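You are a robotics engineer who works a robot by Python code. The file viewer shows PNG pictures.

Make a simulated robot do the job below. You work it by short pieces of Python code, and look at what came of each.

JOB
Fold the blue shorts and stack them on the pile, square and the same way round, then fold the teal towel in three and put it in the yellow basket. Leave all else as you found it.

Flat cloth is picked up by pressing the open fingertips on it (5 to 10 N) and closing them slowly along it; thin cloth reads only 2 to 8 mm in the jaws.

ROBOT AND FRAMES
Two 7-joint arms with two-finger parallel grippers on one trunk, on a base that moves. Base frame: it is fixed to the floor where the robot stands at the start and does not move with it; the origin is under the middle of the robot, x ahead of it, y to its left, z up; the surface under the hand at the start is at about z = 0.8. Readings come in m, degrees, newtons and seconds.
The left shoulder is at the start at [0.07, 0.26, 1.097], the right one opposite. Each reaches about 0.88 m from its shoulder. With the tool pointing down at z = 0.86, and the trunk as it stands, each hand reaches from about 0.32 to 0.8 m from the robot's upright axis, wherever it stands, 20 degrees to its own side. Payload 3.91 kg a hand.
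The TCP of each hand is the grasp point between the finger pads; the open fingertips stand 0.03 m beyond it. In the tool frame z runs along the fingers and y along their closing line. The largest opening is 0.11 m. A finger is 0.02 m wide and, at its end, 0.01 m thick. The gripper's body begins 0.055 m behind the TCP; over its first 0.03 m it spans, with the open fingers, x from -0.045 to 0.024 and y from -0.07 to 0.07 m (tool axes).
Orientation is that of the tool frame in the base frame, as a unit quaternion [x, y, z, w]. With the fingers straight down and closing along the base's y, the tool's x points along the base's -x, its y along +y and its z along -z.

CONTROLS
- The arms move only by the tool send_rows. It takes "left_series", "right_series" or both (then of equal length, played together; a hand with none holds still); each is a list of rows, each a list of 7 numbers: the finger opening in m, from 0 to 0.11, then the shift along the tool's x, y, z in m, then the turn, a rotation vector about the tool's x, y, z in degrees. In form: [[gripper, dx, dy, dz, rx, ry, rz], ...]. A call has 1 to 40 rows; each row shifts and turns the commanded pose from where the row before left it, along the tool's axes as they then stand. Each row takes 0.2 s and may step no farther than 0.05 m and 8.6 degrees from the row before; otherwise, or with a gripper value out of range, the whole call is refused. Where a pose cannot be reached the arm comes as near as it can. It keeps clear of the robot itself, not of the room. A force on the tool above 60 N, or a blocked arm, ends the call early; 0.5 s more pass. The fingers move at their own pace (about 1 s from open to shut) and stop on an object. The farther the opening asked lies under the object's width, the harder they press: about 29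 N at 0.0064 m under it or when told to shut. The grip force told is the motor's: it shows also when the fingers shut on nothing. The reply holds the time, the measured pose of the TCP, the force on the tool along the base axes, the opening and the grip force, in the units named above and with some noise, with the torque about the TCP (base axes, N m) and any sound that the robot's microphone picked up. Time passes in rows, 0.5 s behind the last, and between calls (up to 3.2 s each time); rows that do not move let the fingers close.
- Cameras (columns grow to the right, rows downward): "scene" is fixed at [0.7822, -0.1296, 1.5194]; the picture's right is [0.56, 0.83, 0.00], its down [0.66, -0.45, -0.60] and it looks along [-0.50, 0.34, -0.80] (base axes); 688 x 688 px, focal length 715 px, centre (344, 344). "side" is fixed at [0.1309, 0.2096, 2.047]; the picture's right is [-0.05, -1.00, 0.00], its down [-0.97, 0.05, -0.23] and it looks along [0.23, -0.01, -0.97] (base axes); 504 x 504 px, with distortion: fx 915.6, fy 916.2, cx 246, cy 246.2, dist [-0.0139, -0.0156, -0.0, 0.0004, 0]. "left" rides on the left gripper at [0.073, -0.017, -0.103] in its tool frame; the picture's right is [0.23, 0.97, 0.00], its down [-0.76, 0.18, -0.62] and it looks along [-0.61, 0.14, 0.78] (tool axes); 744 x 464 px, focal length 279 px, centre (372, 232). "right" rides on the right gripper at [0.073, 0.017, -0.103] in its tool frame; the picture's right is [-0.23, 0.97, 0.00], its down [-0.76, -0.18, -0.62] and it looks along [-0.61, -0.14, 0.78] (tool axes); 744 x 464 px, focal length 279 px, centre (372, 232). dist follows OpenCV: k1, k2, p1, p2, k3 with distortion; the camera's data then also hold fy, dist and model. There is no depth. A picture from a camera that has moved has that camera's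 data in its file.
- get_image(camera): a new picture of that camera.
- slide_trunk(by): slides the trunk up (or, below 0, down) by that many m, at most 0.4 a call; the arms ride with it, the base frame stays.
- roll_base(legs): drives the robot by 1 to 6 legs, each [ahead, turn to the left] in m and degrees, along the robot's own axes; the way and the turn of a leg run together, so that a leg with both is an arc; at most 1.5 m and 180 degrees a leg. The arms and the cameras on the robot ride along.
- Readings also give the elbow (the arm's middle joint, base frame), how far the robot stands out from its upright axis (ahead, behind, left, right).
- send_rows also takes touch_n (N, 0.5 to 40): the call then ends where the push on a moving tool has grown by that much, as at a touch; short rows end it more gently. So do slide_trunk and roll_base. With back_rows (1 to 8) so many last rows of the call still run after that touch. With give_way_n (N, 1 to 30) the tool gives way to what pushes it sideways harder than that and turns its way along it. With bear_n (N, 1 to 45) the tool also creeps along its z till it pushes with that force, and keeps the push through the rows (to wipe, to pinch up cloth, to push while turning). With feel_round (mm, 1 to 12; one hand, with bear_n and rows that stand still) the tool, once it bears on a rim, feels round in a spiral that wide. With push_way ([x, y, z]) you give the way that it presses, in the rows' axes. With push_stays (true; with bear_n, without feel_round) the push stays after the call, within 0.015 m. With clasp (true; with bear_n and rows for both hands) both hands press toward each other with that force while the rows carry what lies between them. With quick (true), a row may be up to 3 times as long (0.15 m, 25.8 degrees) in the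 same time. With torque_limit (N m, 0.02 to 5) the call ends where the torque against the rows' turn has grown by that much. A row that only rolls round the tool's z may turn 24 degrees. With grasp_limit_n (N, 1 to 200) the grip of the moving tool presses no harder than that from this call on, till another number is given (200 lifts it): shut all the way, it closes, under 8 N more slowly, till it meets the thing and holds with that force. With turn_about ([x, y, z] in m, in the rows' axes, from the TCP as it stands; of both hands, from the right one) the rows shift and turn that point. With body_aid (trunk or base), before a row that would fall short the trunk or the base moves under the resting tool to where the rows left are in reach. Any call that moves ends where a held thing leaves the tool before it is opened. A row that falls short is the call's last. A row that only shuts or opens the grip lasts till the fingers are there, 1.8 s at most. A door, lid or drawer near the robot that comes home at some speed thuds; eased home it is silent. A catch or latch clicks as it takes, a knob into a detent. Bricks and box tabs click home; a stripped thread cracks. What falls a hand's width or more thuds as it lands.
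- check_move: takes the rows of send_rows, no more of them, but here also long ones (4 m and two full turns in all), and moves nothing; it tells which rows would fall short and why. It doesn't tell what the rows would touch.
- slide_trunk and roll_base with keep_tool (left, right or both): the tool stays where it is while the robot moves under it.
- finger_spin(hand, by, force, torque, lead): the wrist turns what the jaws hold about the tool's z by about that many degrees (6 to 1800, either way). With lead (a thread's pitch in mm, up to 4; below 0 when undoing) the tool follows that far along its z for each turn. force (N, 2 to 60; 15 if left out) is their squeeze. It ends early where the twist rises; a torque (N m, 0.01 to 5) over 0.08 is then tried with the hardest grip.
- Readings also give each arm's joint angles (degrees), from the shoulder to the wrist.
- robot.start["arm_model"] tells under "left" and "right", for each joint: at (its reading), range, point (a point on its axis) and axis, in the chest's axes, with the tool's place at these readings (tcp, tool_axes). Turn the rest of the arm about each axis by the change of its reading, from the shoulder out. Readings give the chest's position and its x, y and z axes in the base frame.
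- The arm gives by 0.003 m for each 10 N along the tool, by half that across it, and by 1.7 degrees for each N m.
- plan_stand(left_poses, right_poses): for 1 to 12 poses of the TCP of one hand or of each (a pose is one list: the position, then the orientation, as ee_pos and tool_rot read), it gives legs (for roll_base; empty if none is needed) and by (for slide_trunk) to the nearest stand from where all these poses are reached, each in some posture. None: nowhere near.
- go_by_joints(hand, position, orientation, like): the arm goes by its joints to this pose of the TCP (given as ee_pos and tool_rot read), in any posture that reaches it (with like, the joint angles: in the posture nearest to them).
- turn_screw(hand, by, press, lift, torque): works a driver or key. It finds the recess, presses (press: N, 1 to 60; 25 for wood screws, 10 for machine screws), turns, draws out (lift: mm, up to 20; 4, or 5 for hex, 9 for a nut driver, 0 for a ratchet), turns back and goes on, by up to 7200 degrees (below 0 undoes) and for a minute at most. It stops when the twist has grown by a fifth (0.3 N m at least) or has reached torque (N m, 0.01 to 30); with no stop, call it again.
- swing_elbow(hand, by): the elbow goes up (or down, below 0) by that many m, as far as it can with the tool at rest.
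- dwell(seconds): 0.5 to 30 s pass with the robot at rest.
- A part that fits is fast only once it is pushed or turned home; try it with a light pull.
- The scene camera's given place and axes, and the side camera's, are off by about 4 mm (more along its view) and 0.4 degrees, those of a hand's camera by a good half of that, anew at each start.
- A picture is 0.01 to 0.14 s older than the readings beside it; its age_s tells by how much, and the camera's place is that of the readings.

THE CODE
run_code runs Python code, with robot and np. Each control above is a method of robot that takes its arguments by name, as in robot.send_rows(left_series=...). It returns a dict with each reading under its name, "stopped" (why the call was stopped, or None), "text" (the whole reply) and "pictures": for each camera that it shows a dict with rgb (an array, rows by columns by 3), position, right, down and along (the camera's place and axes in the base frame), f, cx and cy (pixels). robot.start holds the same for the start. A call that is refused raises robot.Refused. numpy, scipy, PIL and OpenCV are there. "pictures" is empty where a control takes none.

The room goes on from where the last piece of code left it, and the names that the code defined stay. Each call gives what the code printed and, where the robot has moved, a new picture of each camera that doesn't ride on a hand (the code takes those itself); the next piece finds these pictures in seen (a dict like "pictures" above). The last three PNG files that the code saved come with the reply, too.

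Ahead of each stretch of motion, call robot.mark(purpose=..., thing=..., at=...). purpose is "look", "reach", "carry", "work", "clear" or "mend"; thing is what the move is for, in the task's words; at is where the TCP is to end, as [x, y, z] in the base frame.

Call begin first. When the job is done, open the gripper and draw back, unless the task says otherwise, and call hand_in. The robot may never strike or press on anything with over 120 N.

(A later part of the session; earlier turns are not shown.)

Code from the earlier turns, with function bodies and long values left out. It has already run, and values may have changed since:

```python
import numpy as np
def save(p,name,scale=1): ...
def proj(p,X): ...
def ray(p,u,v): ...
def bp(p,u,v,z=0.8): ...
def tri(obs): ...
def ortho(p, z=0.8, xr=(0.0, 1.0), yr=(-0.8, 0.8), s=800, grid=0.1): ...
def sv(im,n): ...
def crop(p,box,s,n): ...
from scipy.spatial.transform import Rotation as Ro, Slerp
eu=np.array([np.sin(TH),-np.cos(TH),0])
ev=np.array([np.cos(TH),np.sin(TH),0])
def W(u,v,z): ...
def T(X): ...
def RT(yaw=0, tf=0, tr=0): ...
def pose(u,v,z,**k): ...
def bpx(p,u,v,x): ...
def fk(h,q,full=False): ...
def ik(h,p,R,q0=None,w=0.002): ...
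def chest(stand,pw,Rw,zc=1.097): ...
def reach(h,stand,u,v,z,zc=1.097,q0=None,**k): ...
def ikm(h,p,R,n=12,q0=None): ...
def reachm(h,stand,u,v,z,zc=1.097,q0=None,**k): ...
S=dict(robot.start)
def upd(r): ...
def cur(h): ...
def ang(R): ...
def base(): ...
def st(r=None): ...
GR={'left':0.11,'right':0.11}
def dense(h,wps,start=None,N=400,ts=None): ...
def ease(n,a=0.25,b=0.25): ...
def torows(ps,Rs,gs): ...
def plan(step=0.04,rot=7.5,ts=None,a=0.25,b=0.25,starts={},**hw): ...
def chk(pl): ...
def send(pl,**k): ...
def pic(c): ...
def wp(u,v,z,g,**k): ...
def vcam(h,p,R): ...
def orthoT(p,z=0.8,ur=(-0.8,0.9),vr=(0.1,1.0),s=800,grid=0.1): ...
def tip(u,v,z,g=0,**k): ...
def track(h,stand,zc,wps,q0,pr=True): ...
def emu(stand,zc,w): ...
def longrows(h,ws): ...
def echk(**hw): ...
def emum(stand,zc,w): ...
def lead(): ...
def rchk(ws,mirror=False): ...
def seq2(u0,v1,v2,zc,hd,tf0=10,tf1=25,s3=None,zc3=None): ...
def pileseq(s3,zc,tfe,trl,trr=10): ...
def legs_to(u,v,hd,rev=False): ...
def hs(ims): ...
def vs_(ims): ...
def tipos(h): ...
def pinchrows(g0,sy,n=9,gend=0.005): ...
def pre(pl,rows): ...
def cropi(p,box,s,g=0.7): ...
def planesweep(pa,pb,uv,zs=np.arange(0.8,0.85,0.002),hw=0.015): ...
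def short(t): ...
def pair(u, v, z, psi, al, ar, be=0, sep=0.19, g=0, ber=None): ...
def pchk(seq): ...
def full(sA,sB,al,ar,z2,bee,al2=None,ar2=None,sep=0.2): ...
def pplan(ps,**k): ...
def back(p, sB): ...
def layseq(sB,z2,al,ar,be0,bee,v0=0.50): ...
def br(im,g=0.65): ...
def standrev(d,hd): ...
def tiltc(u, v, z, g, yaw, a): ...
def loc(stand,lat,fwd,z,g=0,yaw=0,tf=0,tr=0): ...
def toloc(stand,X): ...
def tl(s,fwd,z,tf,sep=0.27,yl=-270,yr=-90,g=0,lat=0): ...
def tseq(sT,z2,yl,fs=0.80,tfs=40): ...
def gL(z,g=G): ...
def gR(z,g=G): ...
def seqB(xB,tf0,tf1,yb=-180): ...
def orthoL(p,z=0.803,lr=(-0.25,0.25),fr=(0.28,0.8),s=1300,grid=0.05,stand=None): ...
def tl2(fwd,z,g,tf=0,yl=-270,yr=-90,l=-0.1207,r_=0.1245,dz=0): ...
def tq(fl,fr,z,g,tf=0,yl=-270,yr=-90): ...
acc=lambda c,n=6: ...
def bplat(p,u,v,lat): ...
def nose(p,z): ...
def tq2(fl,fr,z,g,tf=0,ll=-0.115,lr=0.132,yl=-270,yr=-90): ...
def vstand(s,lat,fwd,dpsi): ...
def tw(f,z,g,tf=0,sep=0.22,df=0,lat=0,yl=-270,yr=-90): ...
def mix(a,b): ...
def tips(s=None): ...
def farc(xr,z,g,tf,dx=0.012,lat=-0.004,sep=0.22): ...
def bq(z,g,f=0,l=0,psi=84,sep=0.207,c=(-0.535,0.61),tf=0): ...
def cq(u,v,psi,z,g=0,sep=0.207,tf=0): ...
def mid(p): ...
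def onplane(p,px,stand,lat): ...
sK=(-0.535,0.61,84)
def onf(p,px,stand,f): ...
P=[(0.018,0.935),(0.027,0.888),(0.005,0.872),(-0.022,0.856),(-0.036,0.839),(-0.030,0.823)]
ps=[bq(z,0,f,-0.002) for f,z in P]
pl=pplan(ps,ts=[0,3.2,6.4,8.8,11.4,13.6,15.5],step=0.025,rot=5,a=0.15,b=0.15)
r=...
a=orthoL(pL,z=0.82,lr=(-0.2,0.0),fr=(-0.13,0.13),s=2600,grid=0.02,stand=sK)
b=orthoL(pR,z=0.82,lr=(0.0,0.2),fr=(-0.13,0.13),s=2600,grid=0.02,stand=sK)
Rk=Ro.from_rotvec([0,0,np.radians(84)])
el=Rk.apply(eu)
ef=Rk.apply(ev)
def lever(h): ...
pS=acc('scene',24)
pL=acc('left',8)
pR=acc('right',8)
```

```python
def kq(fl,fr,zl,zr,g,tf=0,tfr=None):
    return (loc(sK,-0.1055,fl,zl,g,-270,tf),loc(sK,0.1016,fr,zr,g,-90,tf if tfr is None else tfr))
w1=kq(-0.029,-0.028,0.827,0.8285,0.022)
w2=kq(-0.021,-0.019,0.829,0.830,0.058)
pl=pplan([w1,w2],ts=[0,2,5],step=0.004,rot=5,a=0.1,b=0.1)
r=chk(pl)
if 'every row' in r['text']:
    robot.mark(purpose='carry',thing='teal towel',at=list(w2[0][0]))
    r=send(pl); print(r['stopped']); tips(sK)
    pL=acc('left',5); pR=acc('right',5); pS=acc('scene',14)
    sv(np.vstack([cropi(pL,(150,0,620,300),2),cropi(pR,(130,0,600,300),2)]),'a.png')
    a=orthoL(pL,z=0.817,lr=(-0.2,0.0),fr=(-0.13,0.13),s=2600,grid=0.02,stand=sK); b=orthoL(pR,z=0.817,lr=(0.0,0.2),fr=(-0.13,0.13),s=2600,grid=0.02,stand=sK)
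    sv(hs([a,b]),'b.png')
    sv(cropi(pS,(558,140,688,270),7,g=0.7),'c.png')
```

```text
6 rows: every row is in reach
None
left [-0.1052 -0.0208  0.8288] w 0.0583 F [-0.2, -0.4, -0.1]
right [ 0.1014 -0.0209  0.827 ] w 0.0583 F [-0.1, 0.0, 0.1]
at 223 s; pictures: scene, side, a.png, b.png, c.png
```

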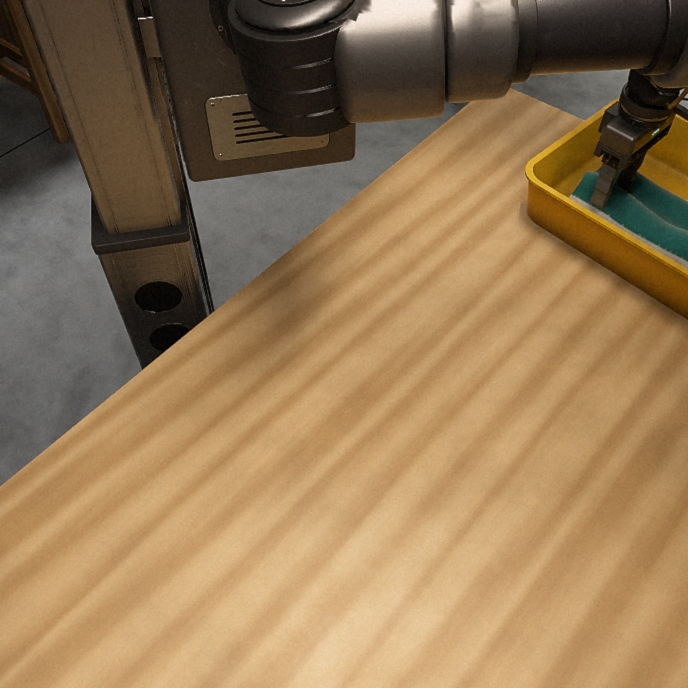

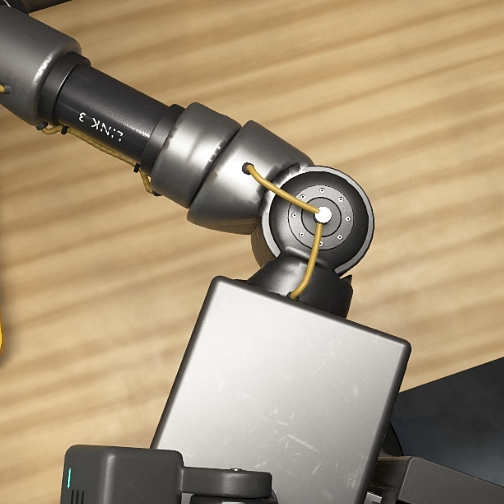

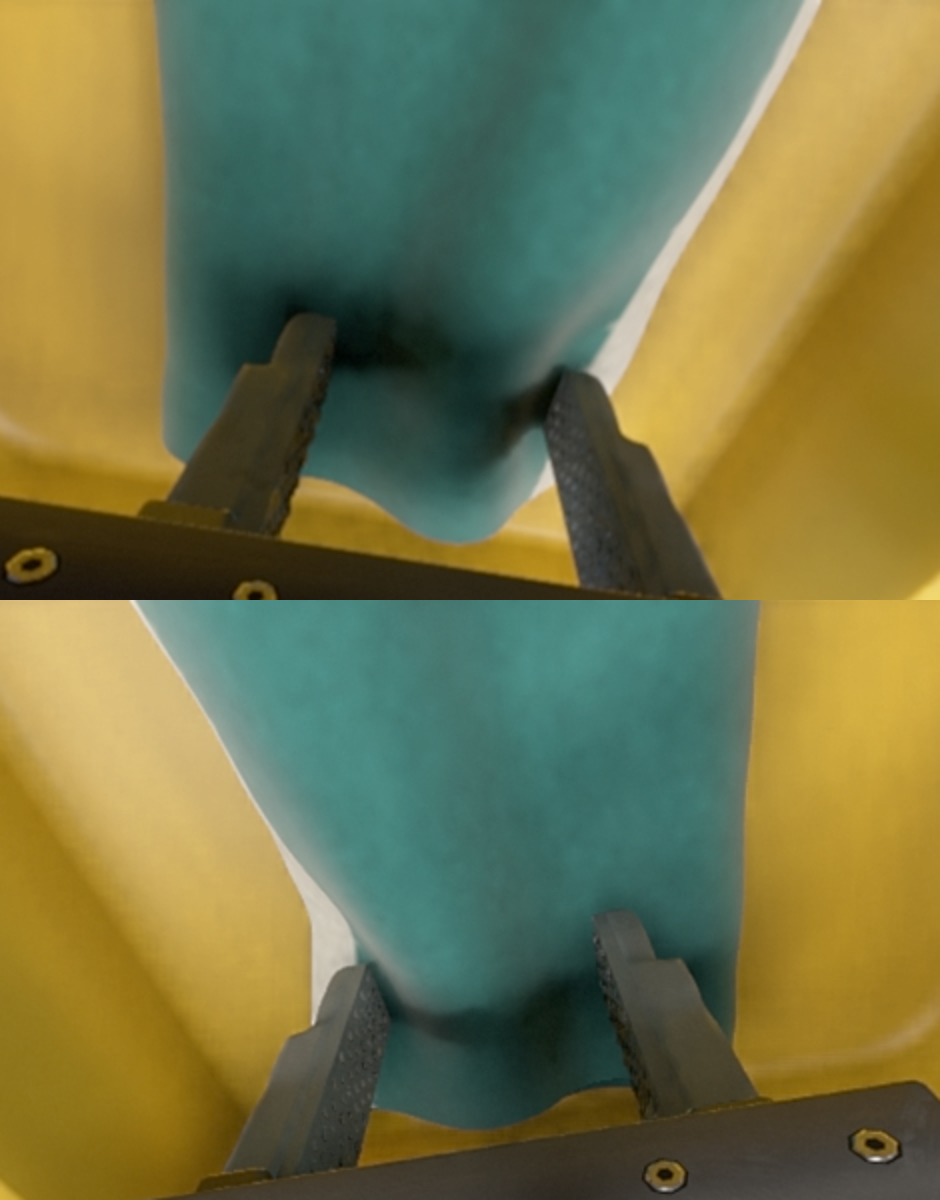

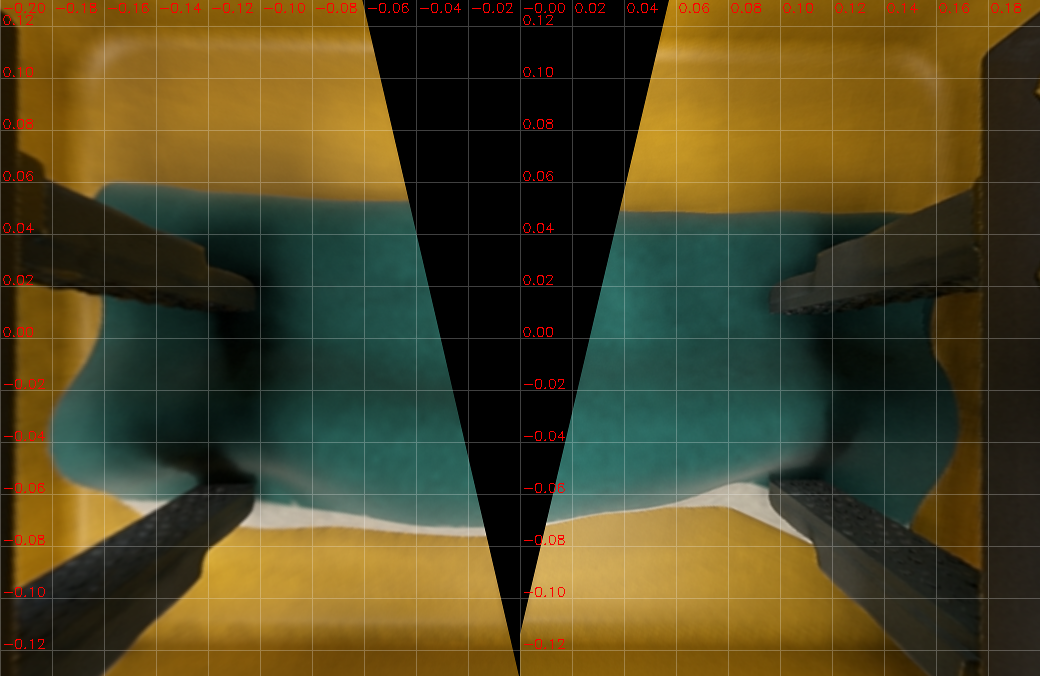

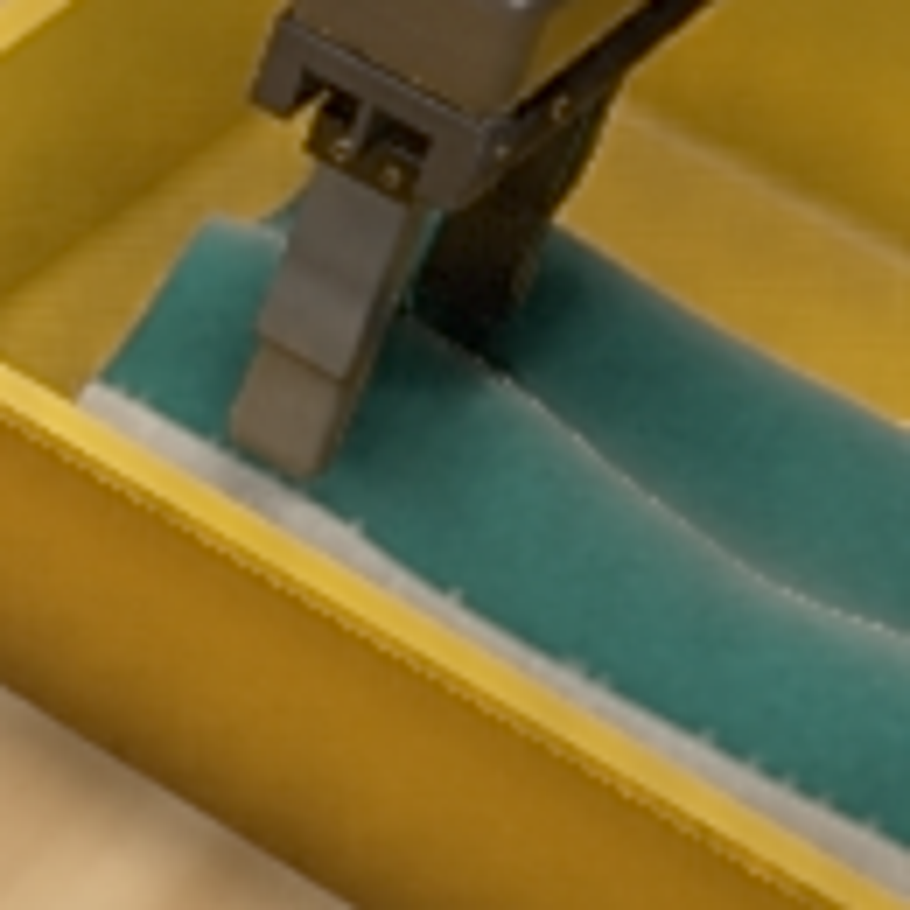

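```python
M0={h:np.array(S[h+'_wrist_torque']) for h in GR}; F0={h:np.array(S[h+'_ft_force']) for h in GR}
def lever(h):
    F=np.array(S[h+'_ft_force'])-F0[h]; M=np.array(S[h+'_wrist_torque'])-M0[h]
    print(h,'F(l,f,z)',np.round([F@el,F@ef,F[2]],2),'M(l,f,z)',np.round([M@el,M@ef,M[2]],3),'contact f offset',np.round((M@el-0.03*(F@ef))/max(F[2],1),4))
w=kq(-0.024,-0.0235,0.821,0.821,0.064,2.5)
pl=pplan([w],step=0.004,rot=5,a=0.1,b=0.1)
robot.mark(purpose='work',thing='teal towel',at=list(w[0][0]))
r=send(pl); tips(sK); lever('left'); lever('right')
still=[[0.064,0,0,0,0,0,0]]*4
r=send({'left_series':still,'right_series':still},bear_n=6); tips(sK); lever('left'); lever('right')
pL=acc('left',5); pR=acc('right',5); pS=acc('scene',14)
sv(np.vstack([cropi(pL,(150,0,620,300),2),cropi(pR,(130,0,600,300),2)]),'a.png')
sv(cropi(pS,(558,140,688,270),7,g=0.7),'c.png')
```

```text
left [-0.1059 -0.0243  0.8211] w 0.0643 F [-0.1, 0.0, 1.1]
right [ 0.1017 -0.023   0.8224] w 0.0643 F [-0.2, 0.6, 2.1]
left F(l,f,z) [0.17 0.38 1.2 ] M(l,f,z) [-0.054  0.04   0.   ] contact f offset -0.0545
right F(l,f,z) [0.   0.61 2.  ] M(l,f,z) [-0.119 -0.041  0.   ] contact f offset -0.0684
left [-0.1058 -0.0239  0.8174] w 0.0643 F [-0.3, -0.2, 2.4]
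right [ 0.1018 -0.023   0.8186] w 0.0643 F [-0.2, 0.5, 2.3]
left F(l,f,z) [-0.06  0.21  2.5 ] M(l,f,z) [-0.03   0.005  0.   ] contact f offset -0.0144
right F(l,f,z) [-0.01  0.51  2.2 ] M(l,f,z) [-0.084 -0.016  0.01 ] contact f offset -0.0451
at 225 s; pictures: scene, side, a.png, c.png
```

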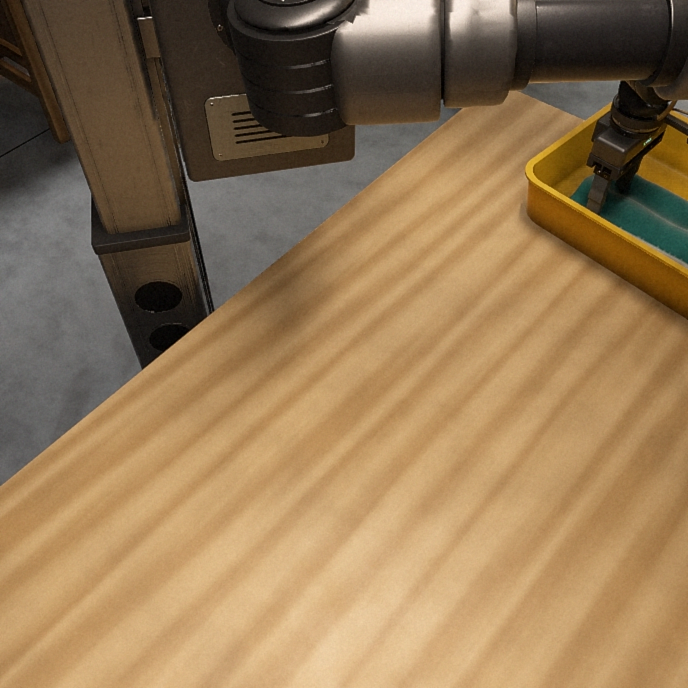

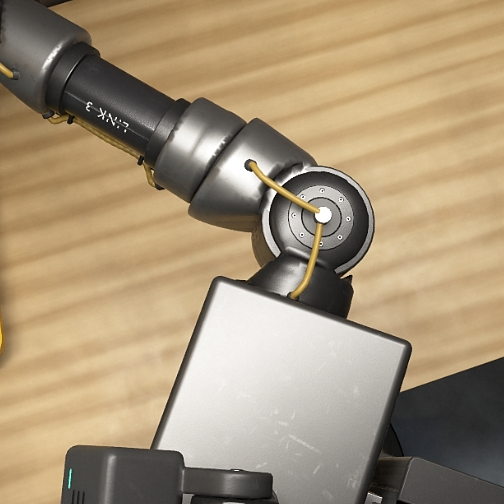

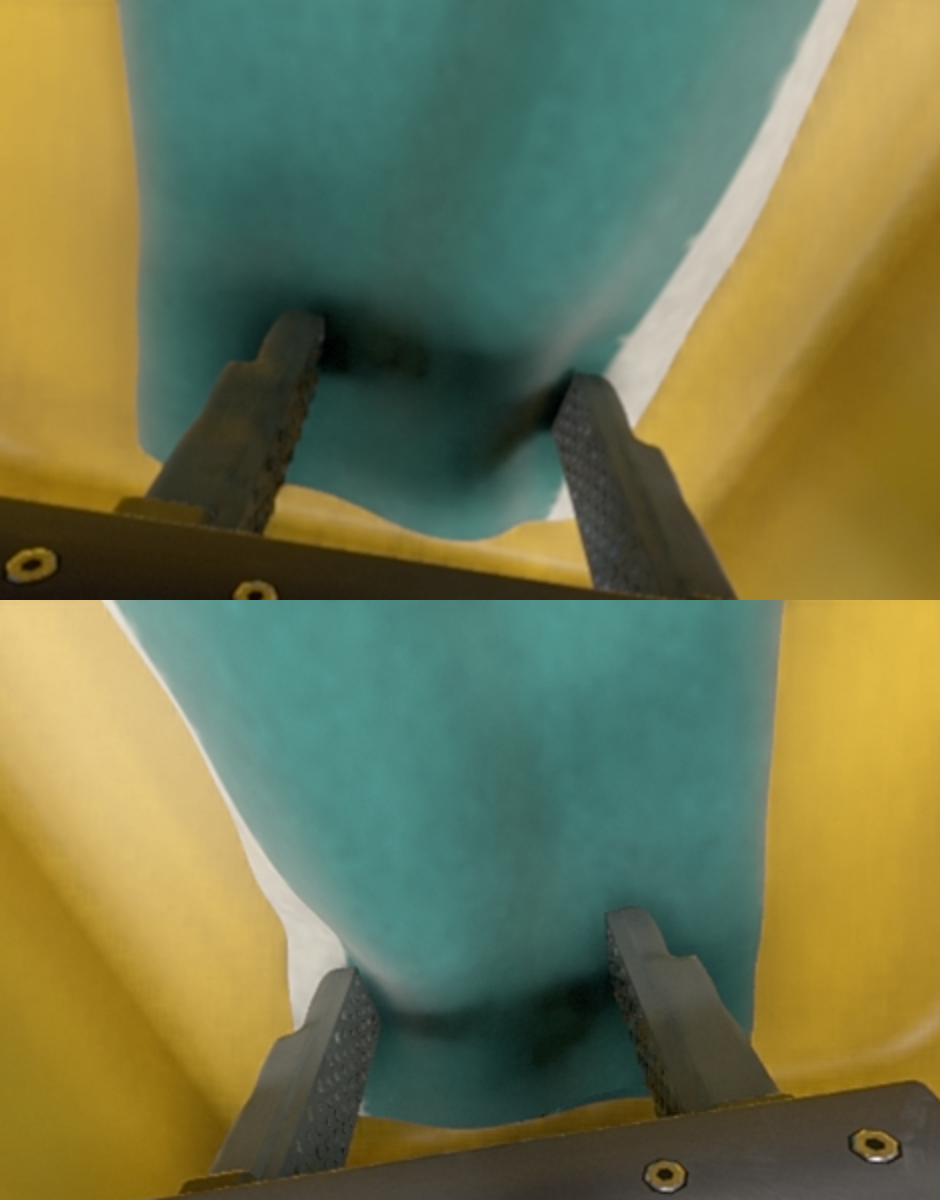

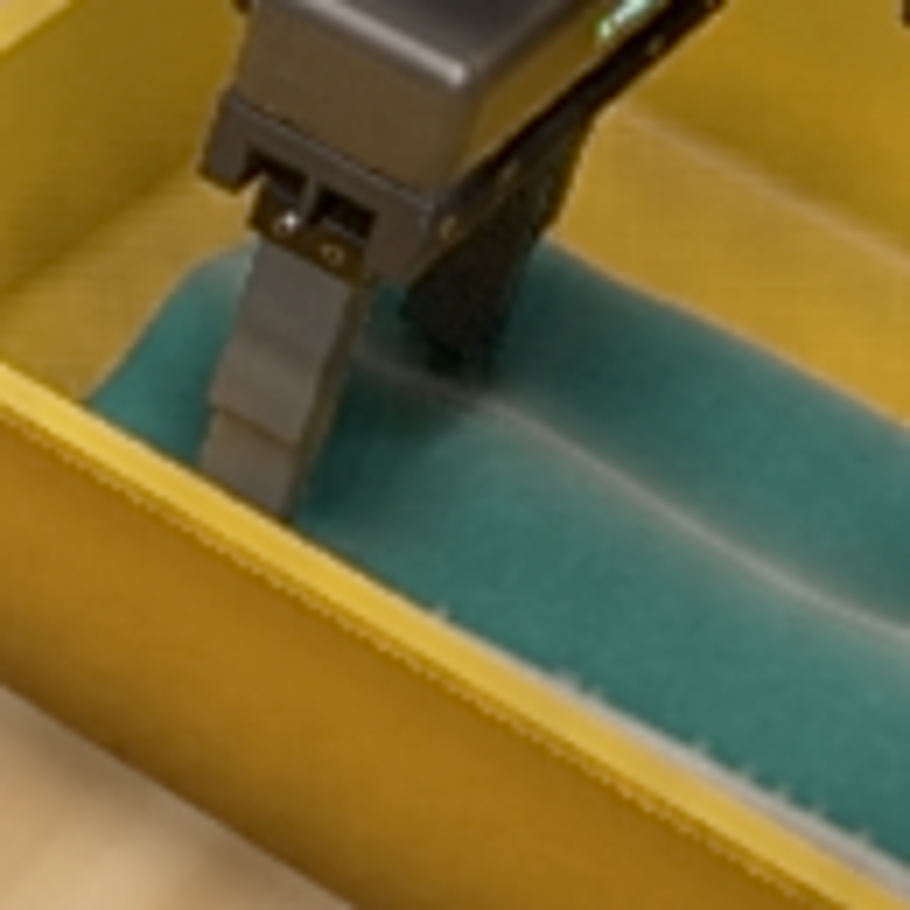

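```python
w=kq(-0.0239,-0.023,0.8155,0.8165,0.064,1.5,0)
pl=pplan([w],step=0.004,rot=1.3,a=0.1,b=0.1)
for k in pl: pl[k]+=[[0.064,0,0,0,0,0,0]]*3
r=send(pl,bear_n=6); tips(sK); lever('left'); lever('right')
pL=acc('left',5); pR=acc('right',5); pS=acc('scene',14)
sv(np.vstack([cropi(pL,(150,0,620,300),2),cropi(pR,(130,0,600,300),2)]),'a.png')
```

```text
left [-0.1057 -0.0239  0.8145] w 0.0643 F [0.9, 0.0, 5.9]
right [ 0.1015 -0.0224  0.8167] w 0.0643 F [-0.2, -0.3, 5.4]
left F(l,f,z) [1.15 0.21 6.  ] M(l,f,z) [-0.04  -0.054  0.01 ] contact f offset -0.0077
right F(l,f,z) [-0.15 -0.28  5.3 ] M(l,f,z) [ 0.028 -0.015  0.   ] contact f offset 0.0068
at 227 s; pictures: scene, side, a.png
```

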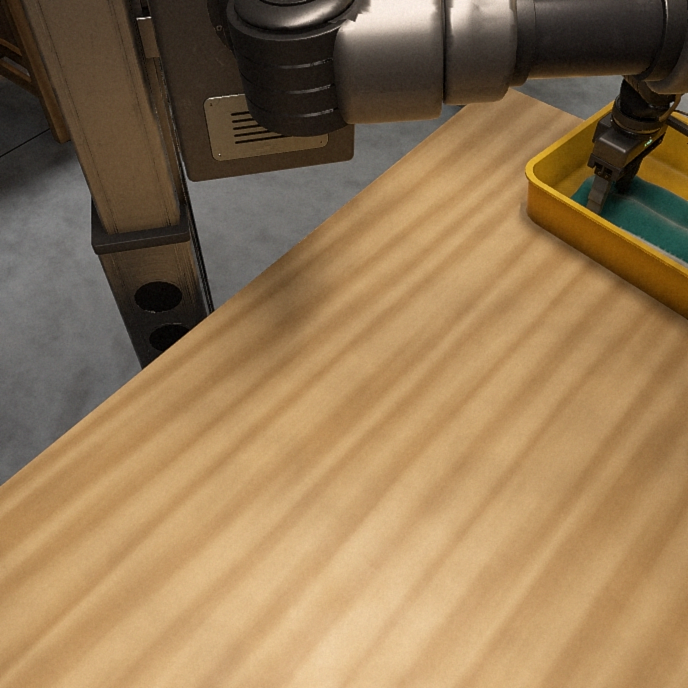

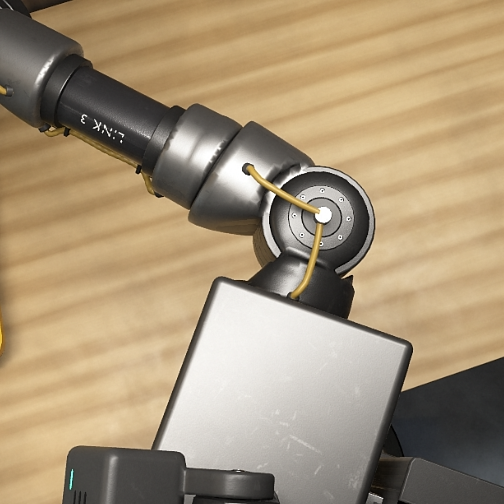

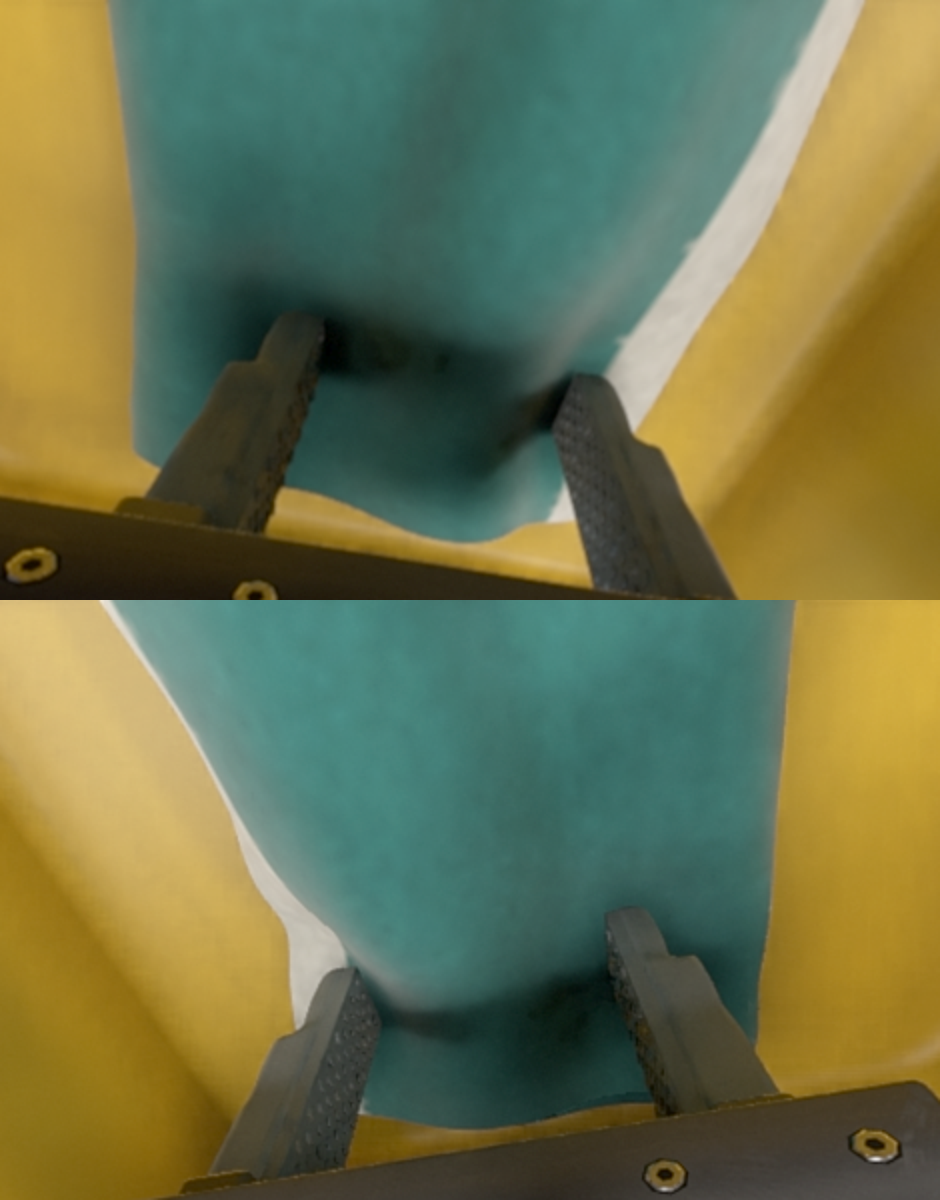

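```python
n=7; gs=np.linspace(0.064,0.096,n+1)[1:]; d=0.008/n
L=[[float(g),0,-d,0,0,0,0] for g in gs]+[[0.096,0,0,0,0,0,0]]
R_=[[float(g),0,d,0,0,0,0] for g in gs]+[[0.096,0,0,0,0,0,0]]
robot.mark(purpose='work',thing='teal towel',at=list(kq(-0.016,-0.015,0.8145,0.8165,0.096)[0][0]))
r=send({'left_series':L,'right_series':R_},bear_n=6); print(r['stopped']); tips(sK); lever('left'); lever('right'); print(S['left_grip_force'],S['right_grip_force'])
pL=acc('left',5); pR=acc('right',5); pS=acc('scene',14)
sv(np.vstack([cropi(pL,(100,0,670,300),1.7),cropi(pR,(80,0,650,300),1.7)]),'a.png')
a=orthoL(pL,z=0.815,lr=(-0.2,0.0),fr=(-0.13,0.13),s=2600,grid=0.02,stand=sK); b=orthoL(pR,z=0.815,lr=(0.0,0.2),fr=(-0.13,0.13),s=2600,grid=0.02,stand=sK)
sv(hs([a,b]),'b.png')
sv(cropi(pS,(558,140,688,270),7,g=0.7),'c.png')
```

```text
None
left [-0.1054 -0.0167  0.8134] w 0.0955 F [0.0, -1.7, 3.8]
right [ 0.1012 -0.0157  0.8155] w 0.096 F [-0.2, -1.4, 4.7]
left F(l,f,z) [-0.02 -1.32  3.9 ] M(l,f,z) [ 0.13  -0.012  0.01 ] contact f offset 0.0434
right F(l,f,z) [-0.33 -1.36  4.6 ] M(l,f,z) [ 0.189 -0.022  0.01 ] contact f offset 0.05
0.1 0.1
at 229 s; pictures: scene, side, a.png, b.png, c.png
```

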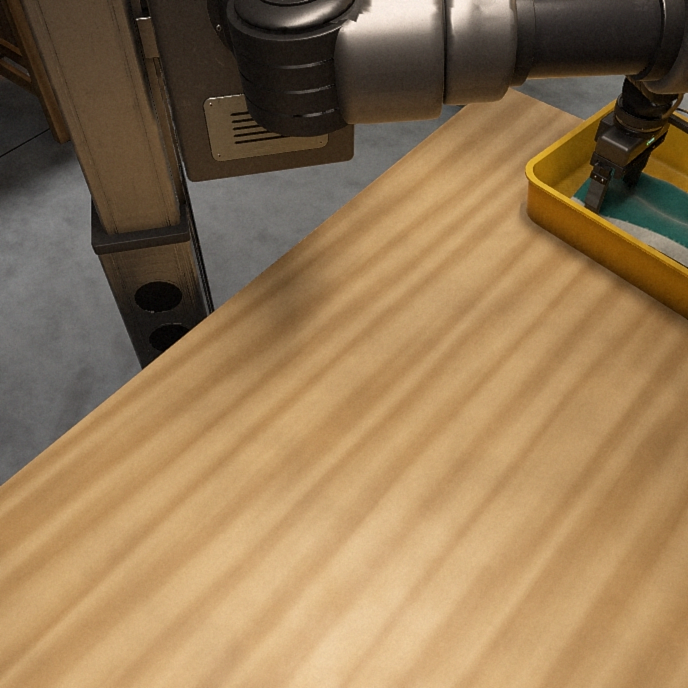

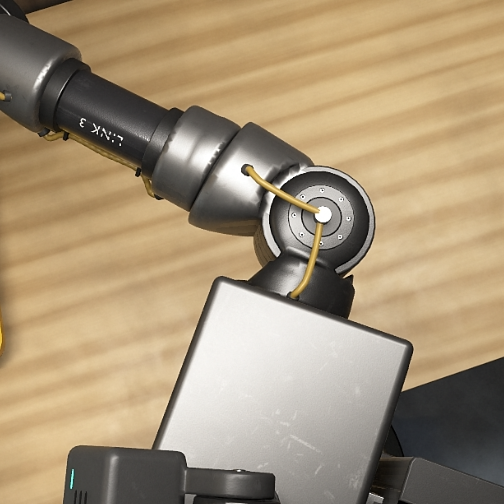

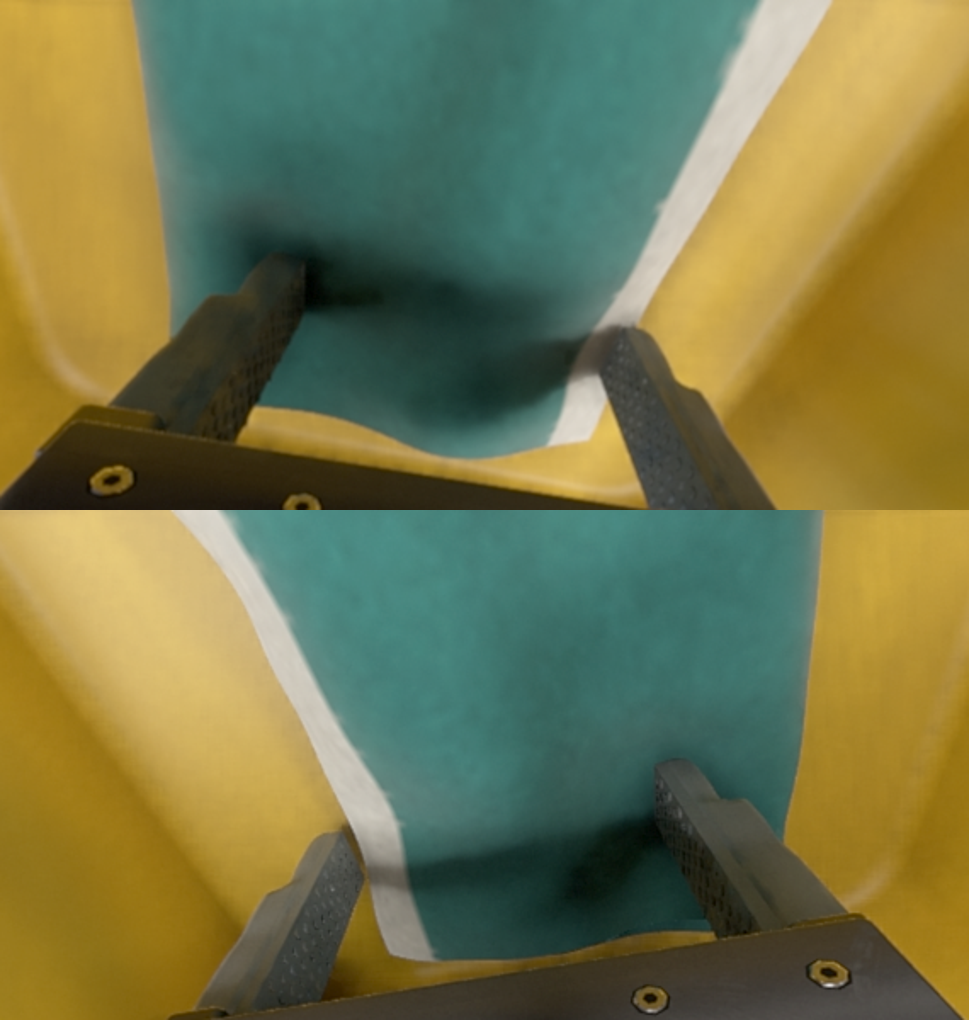

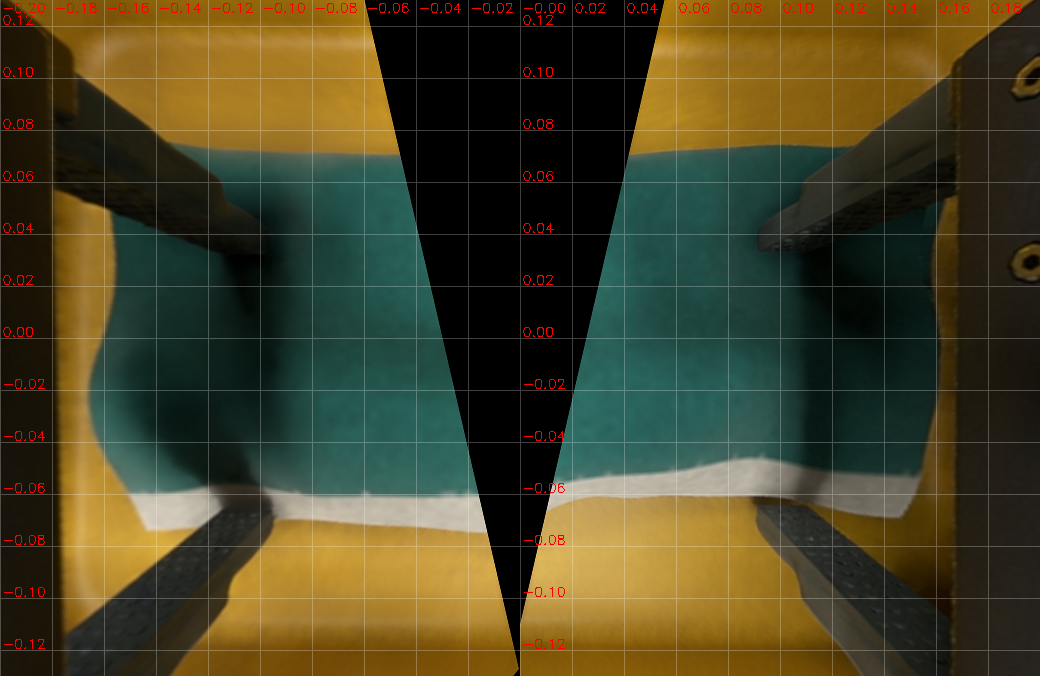

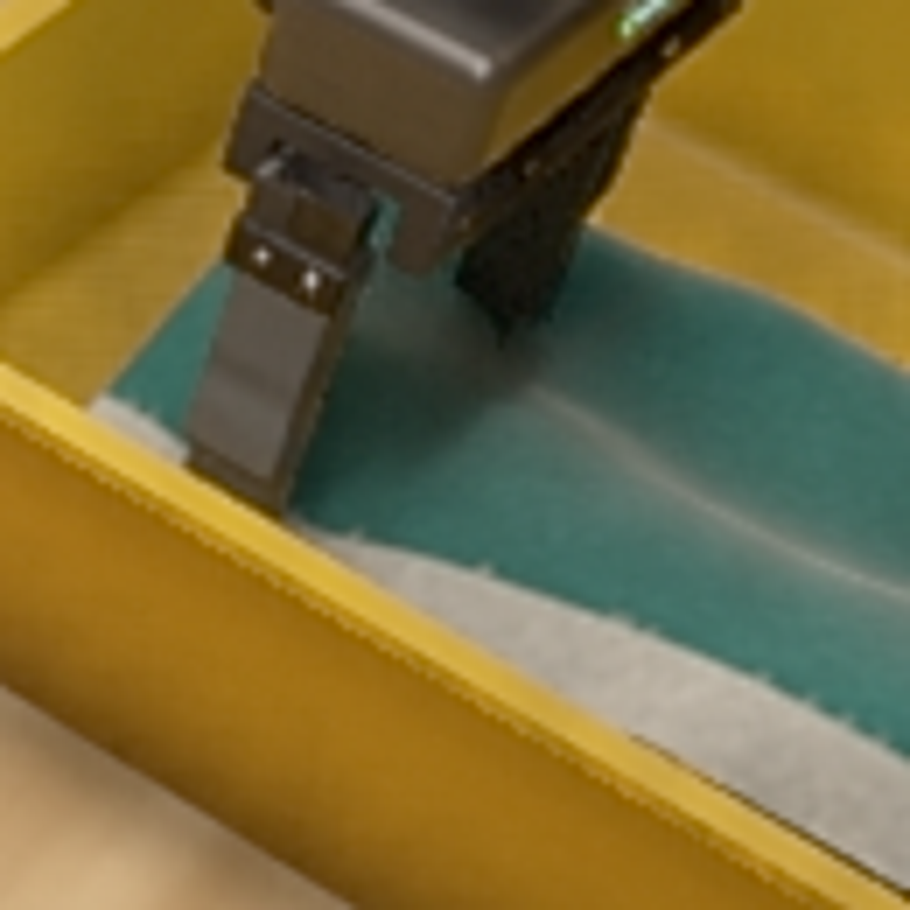

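```python
pS=acc('scene',20); pL=acc('left',6); pR=acc('right',6)
for nm,px in [('B edge mid',(558+880/7,140+878/7)),('B edge',(558+660/7,140+750/7)),('stripe inner mid',(558+880/7,140+735/7)),('stripe inner',(558+620/7,140+615/7)),('stripe inner L',(558+350/7,140+535/7)),('hump top',(558+880/7,140+585/7))]:
    px=(px[0]+2.3,px[1]-2)
    print(nm,[np.round(onf(pS,px,sK,f),3) for f in (-0.07,-0.06,-0.05,-0.02)])
sv(cropi(pS,(608,190,688,290),10,g=0.7),'a.png')
sv(np.vstack([cropi(pL,(0,0,744,464),1.3,g=0.9),cropi(pR,(0,0,744,464),1.3,g=0.9)]),'b.png')
```

```text
B edge mid [array([ 0.039, -0.07 ,  0.823]), array([ 0.037, -0.06 ,  0.815]), array([ 0.035, -0.05 ,  0.806]), array([ 0.028, -0.02 ,  0.779])]
B edge [array([-0.009, -0.07 ,  0.823]), array([-0.011, -0.06 ,  0.814]), array([-0.014, -0.05 ,  0.806]), array([-0.022, -0.02 ,  0.779])]
stripe inner mid [array([ 0.026, -0.07 ,  0.853]), array([ 0.024, -0.06 ,  0.844]), array([ 0.022, -0.05 ,  0.836]), array([ 0.015, -0.02 ,  0.81 ])]
stripe inner [array([-0.027, -0.07 ,  0.847]), array([-0.03 , -0.06 ,  0.838]), array([-0.032, -0.05 ,  0.83 ]), array([-0.041, -0.02 ,  0.804])]
stripe inner L [array([-0.082, -0.07 ,  0.831]), array([-0.085, -0.06 ,  0.822]), array([-0.089, -0.05 ,  0.813]), array([-0.1  , -0.02 ,  0.787])]
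hump top [array([ 0.014, -0.07 ,  0.882]), array([ 0.011, -0.06 ,  0.874]), array([ 0.009, -0.05 ,  0.866]), array([ 0.002, -0.02 ,  0.841])]
at 229 s; pictures: a.png, b.png
```

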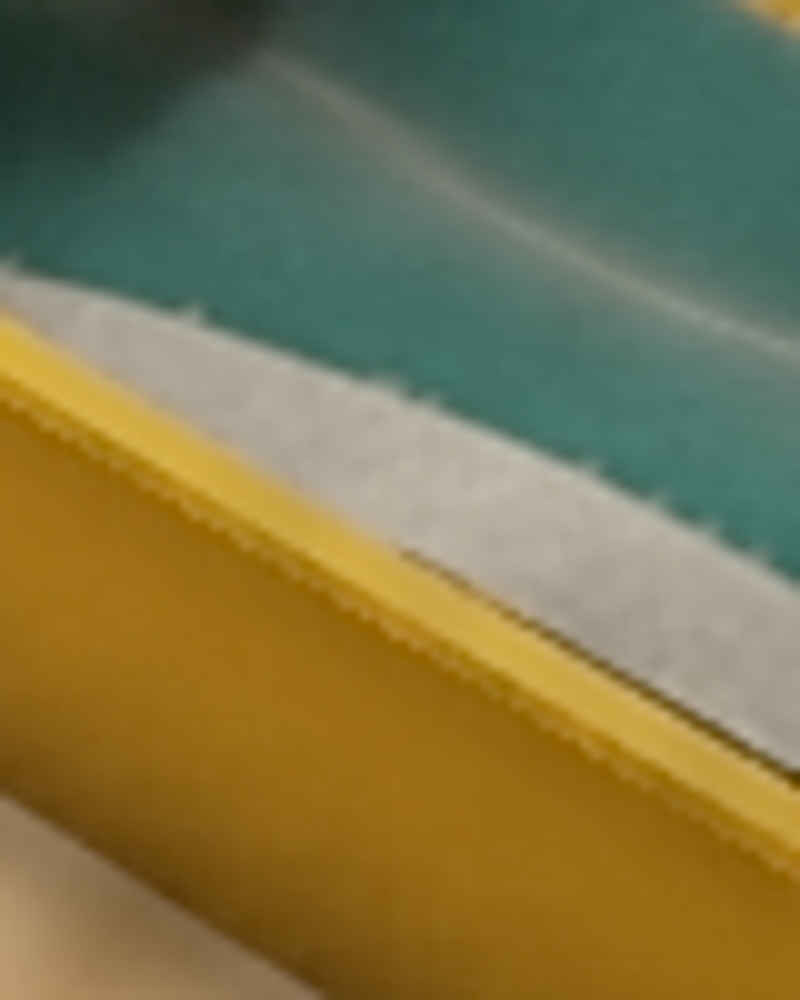

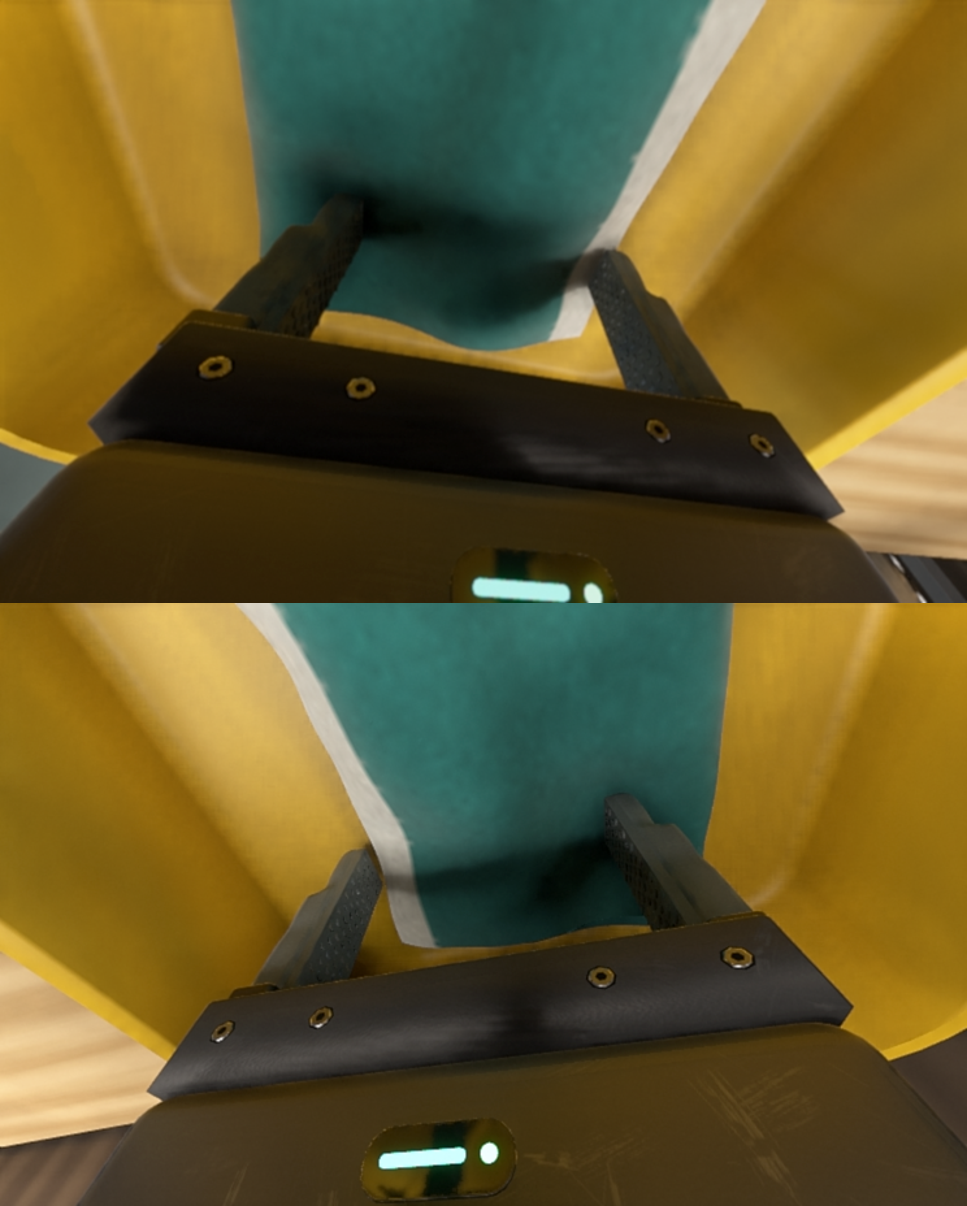

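```python
n=6; d=0.032/n
L=[[0.096,0,-d,0,0,0,0]]*n; R_=[[0.096,0,d,0,0,0,0]]*n
robot.mark(purpose='mend',thing='teal towel',at=list(kq(0.015,0.016,0.8135,0.8155,0.096)[0][0]))
r=send({'left_series':L,'right_series':R_},bear_n=3); print(r['stopped']); tips(sK); lever('left'); lever('right')
pL=acc('left',5); pR=acc('right',5); pS=acc('scene',24)
sv(np.vstack([cropi(pL,(100,0,670,300),1.7),cropi(pR,(80,0,650,300),1.7)]),'a.png')
a=orthoL(pL,z=0.815,lr=(-0.2,0.0),fr=(-0.13,0.13),s=2600,grid=0.02,stand=sK); b=orthoL(pR,z=0.815,lr=(0.0,0.2),fr=(-0.13,0.13),s=2600,grid=0.02,stand=sK)
sv(hs([a,b]),'b.png')
sv(cropi(pS,(558,140,688,270),7.5,g=0.6),'c.png')
```

```text
None
left [-0.1063  0.016   0.8141] w 0.0958 F [0.1, -0.8, 2.4]
right [0.1015 0.0168 0.8164] w 0.0962 F [-0.4, -1.2, 3.5]
left F(l,f,z) [ 0.23 -0.44  2.5 ] M(l,f,z) [ 0.108 -0.019  0.   ] contact f offset 0.0487
right F(l,f,z) [-0.5  -1.13  3.4 ] M(l,f,z) [0.133 0.008 0.03 ] contact f offset 0.0492
at 230 s; pictures: scene, side, a.png, b.png, c.png
```

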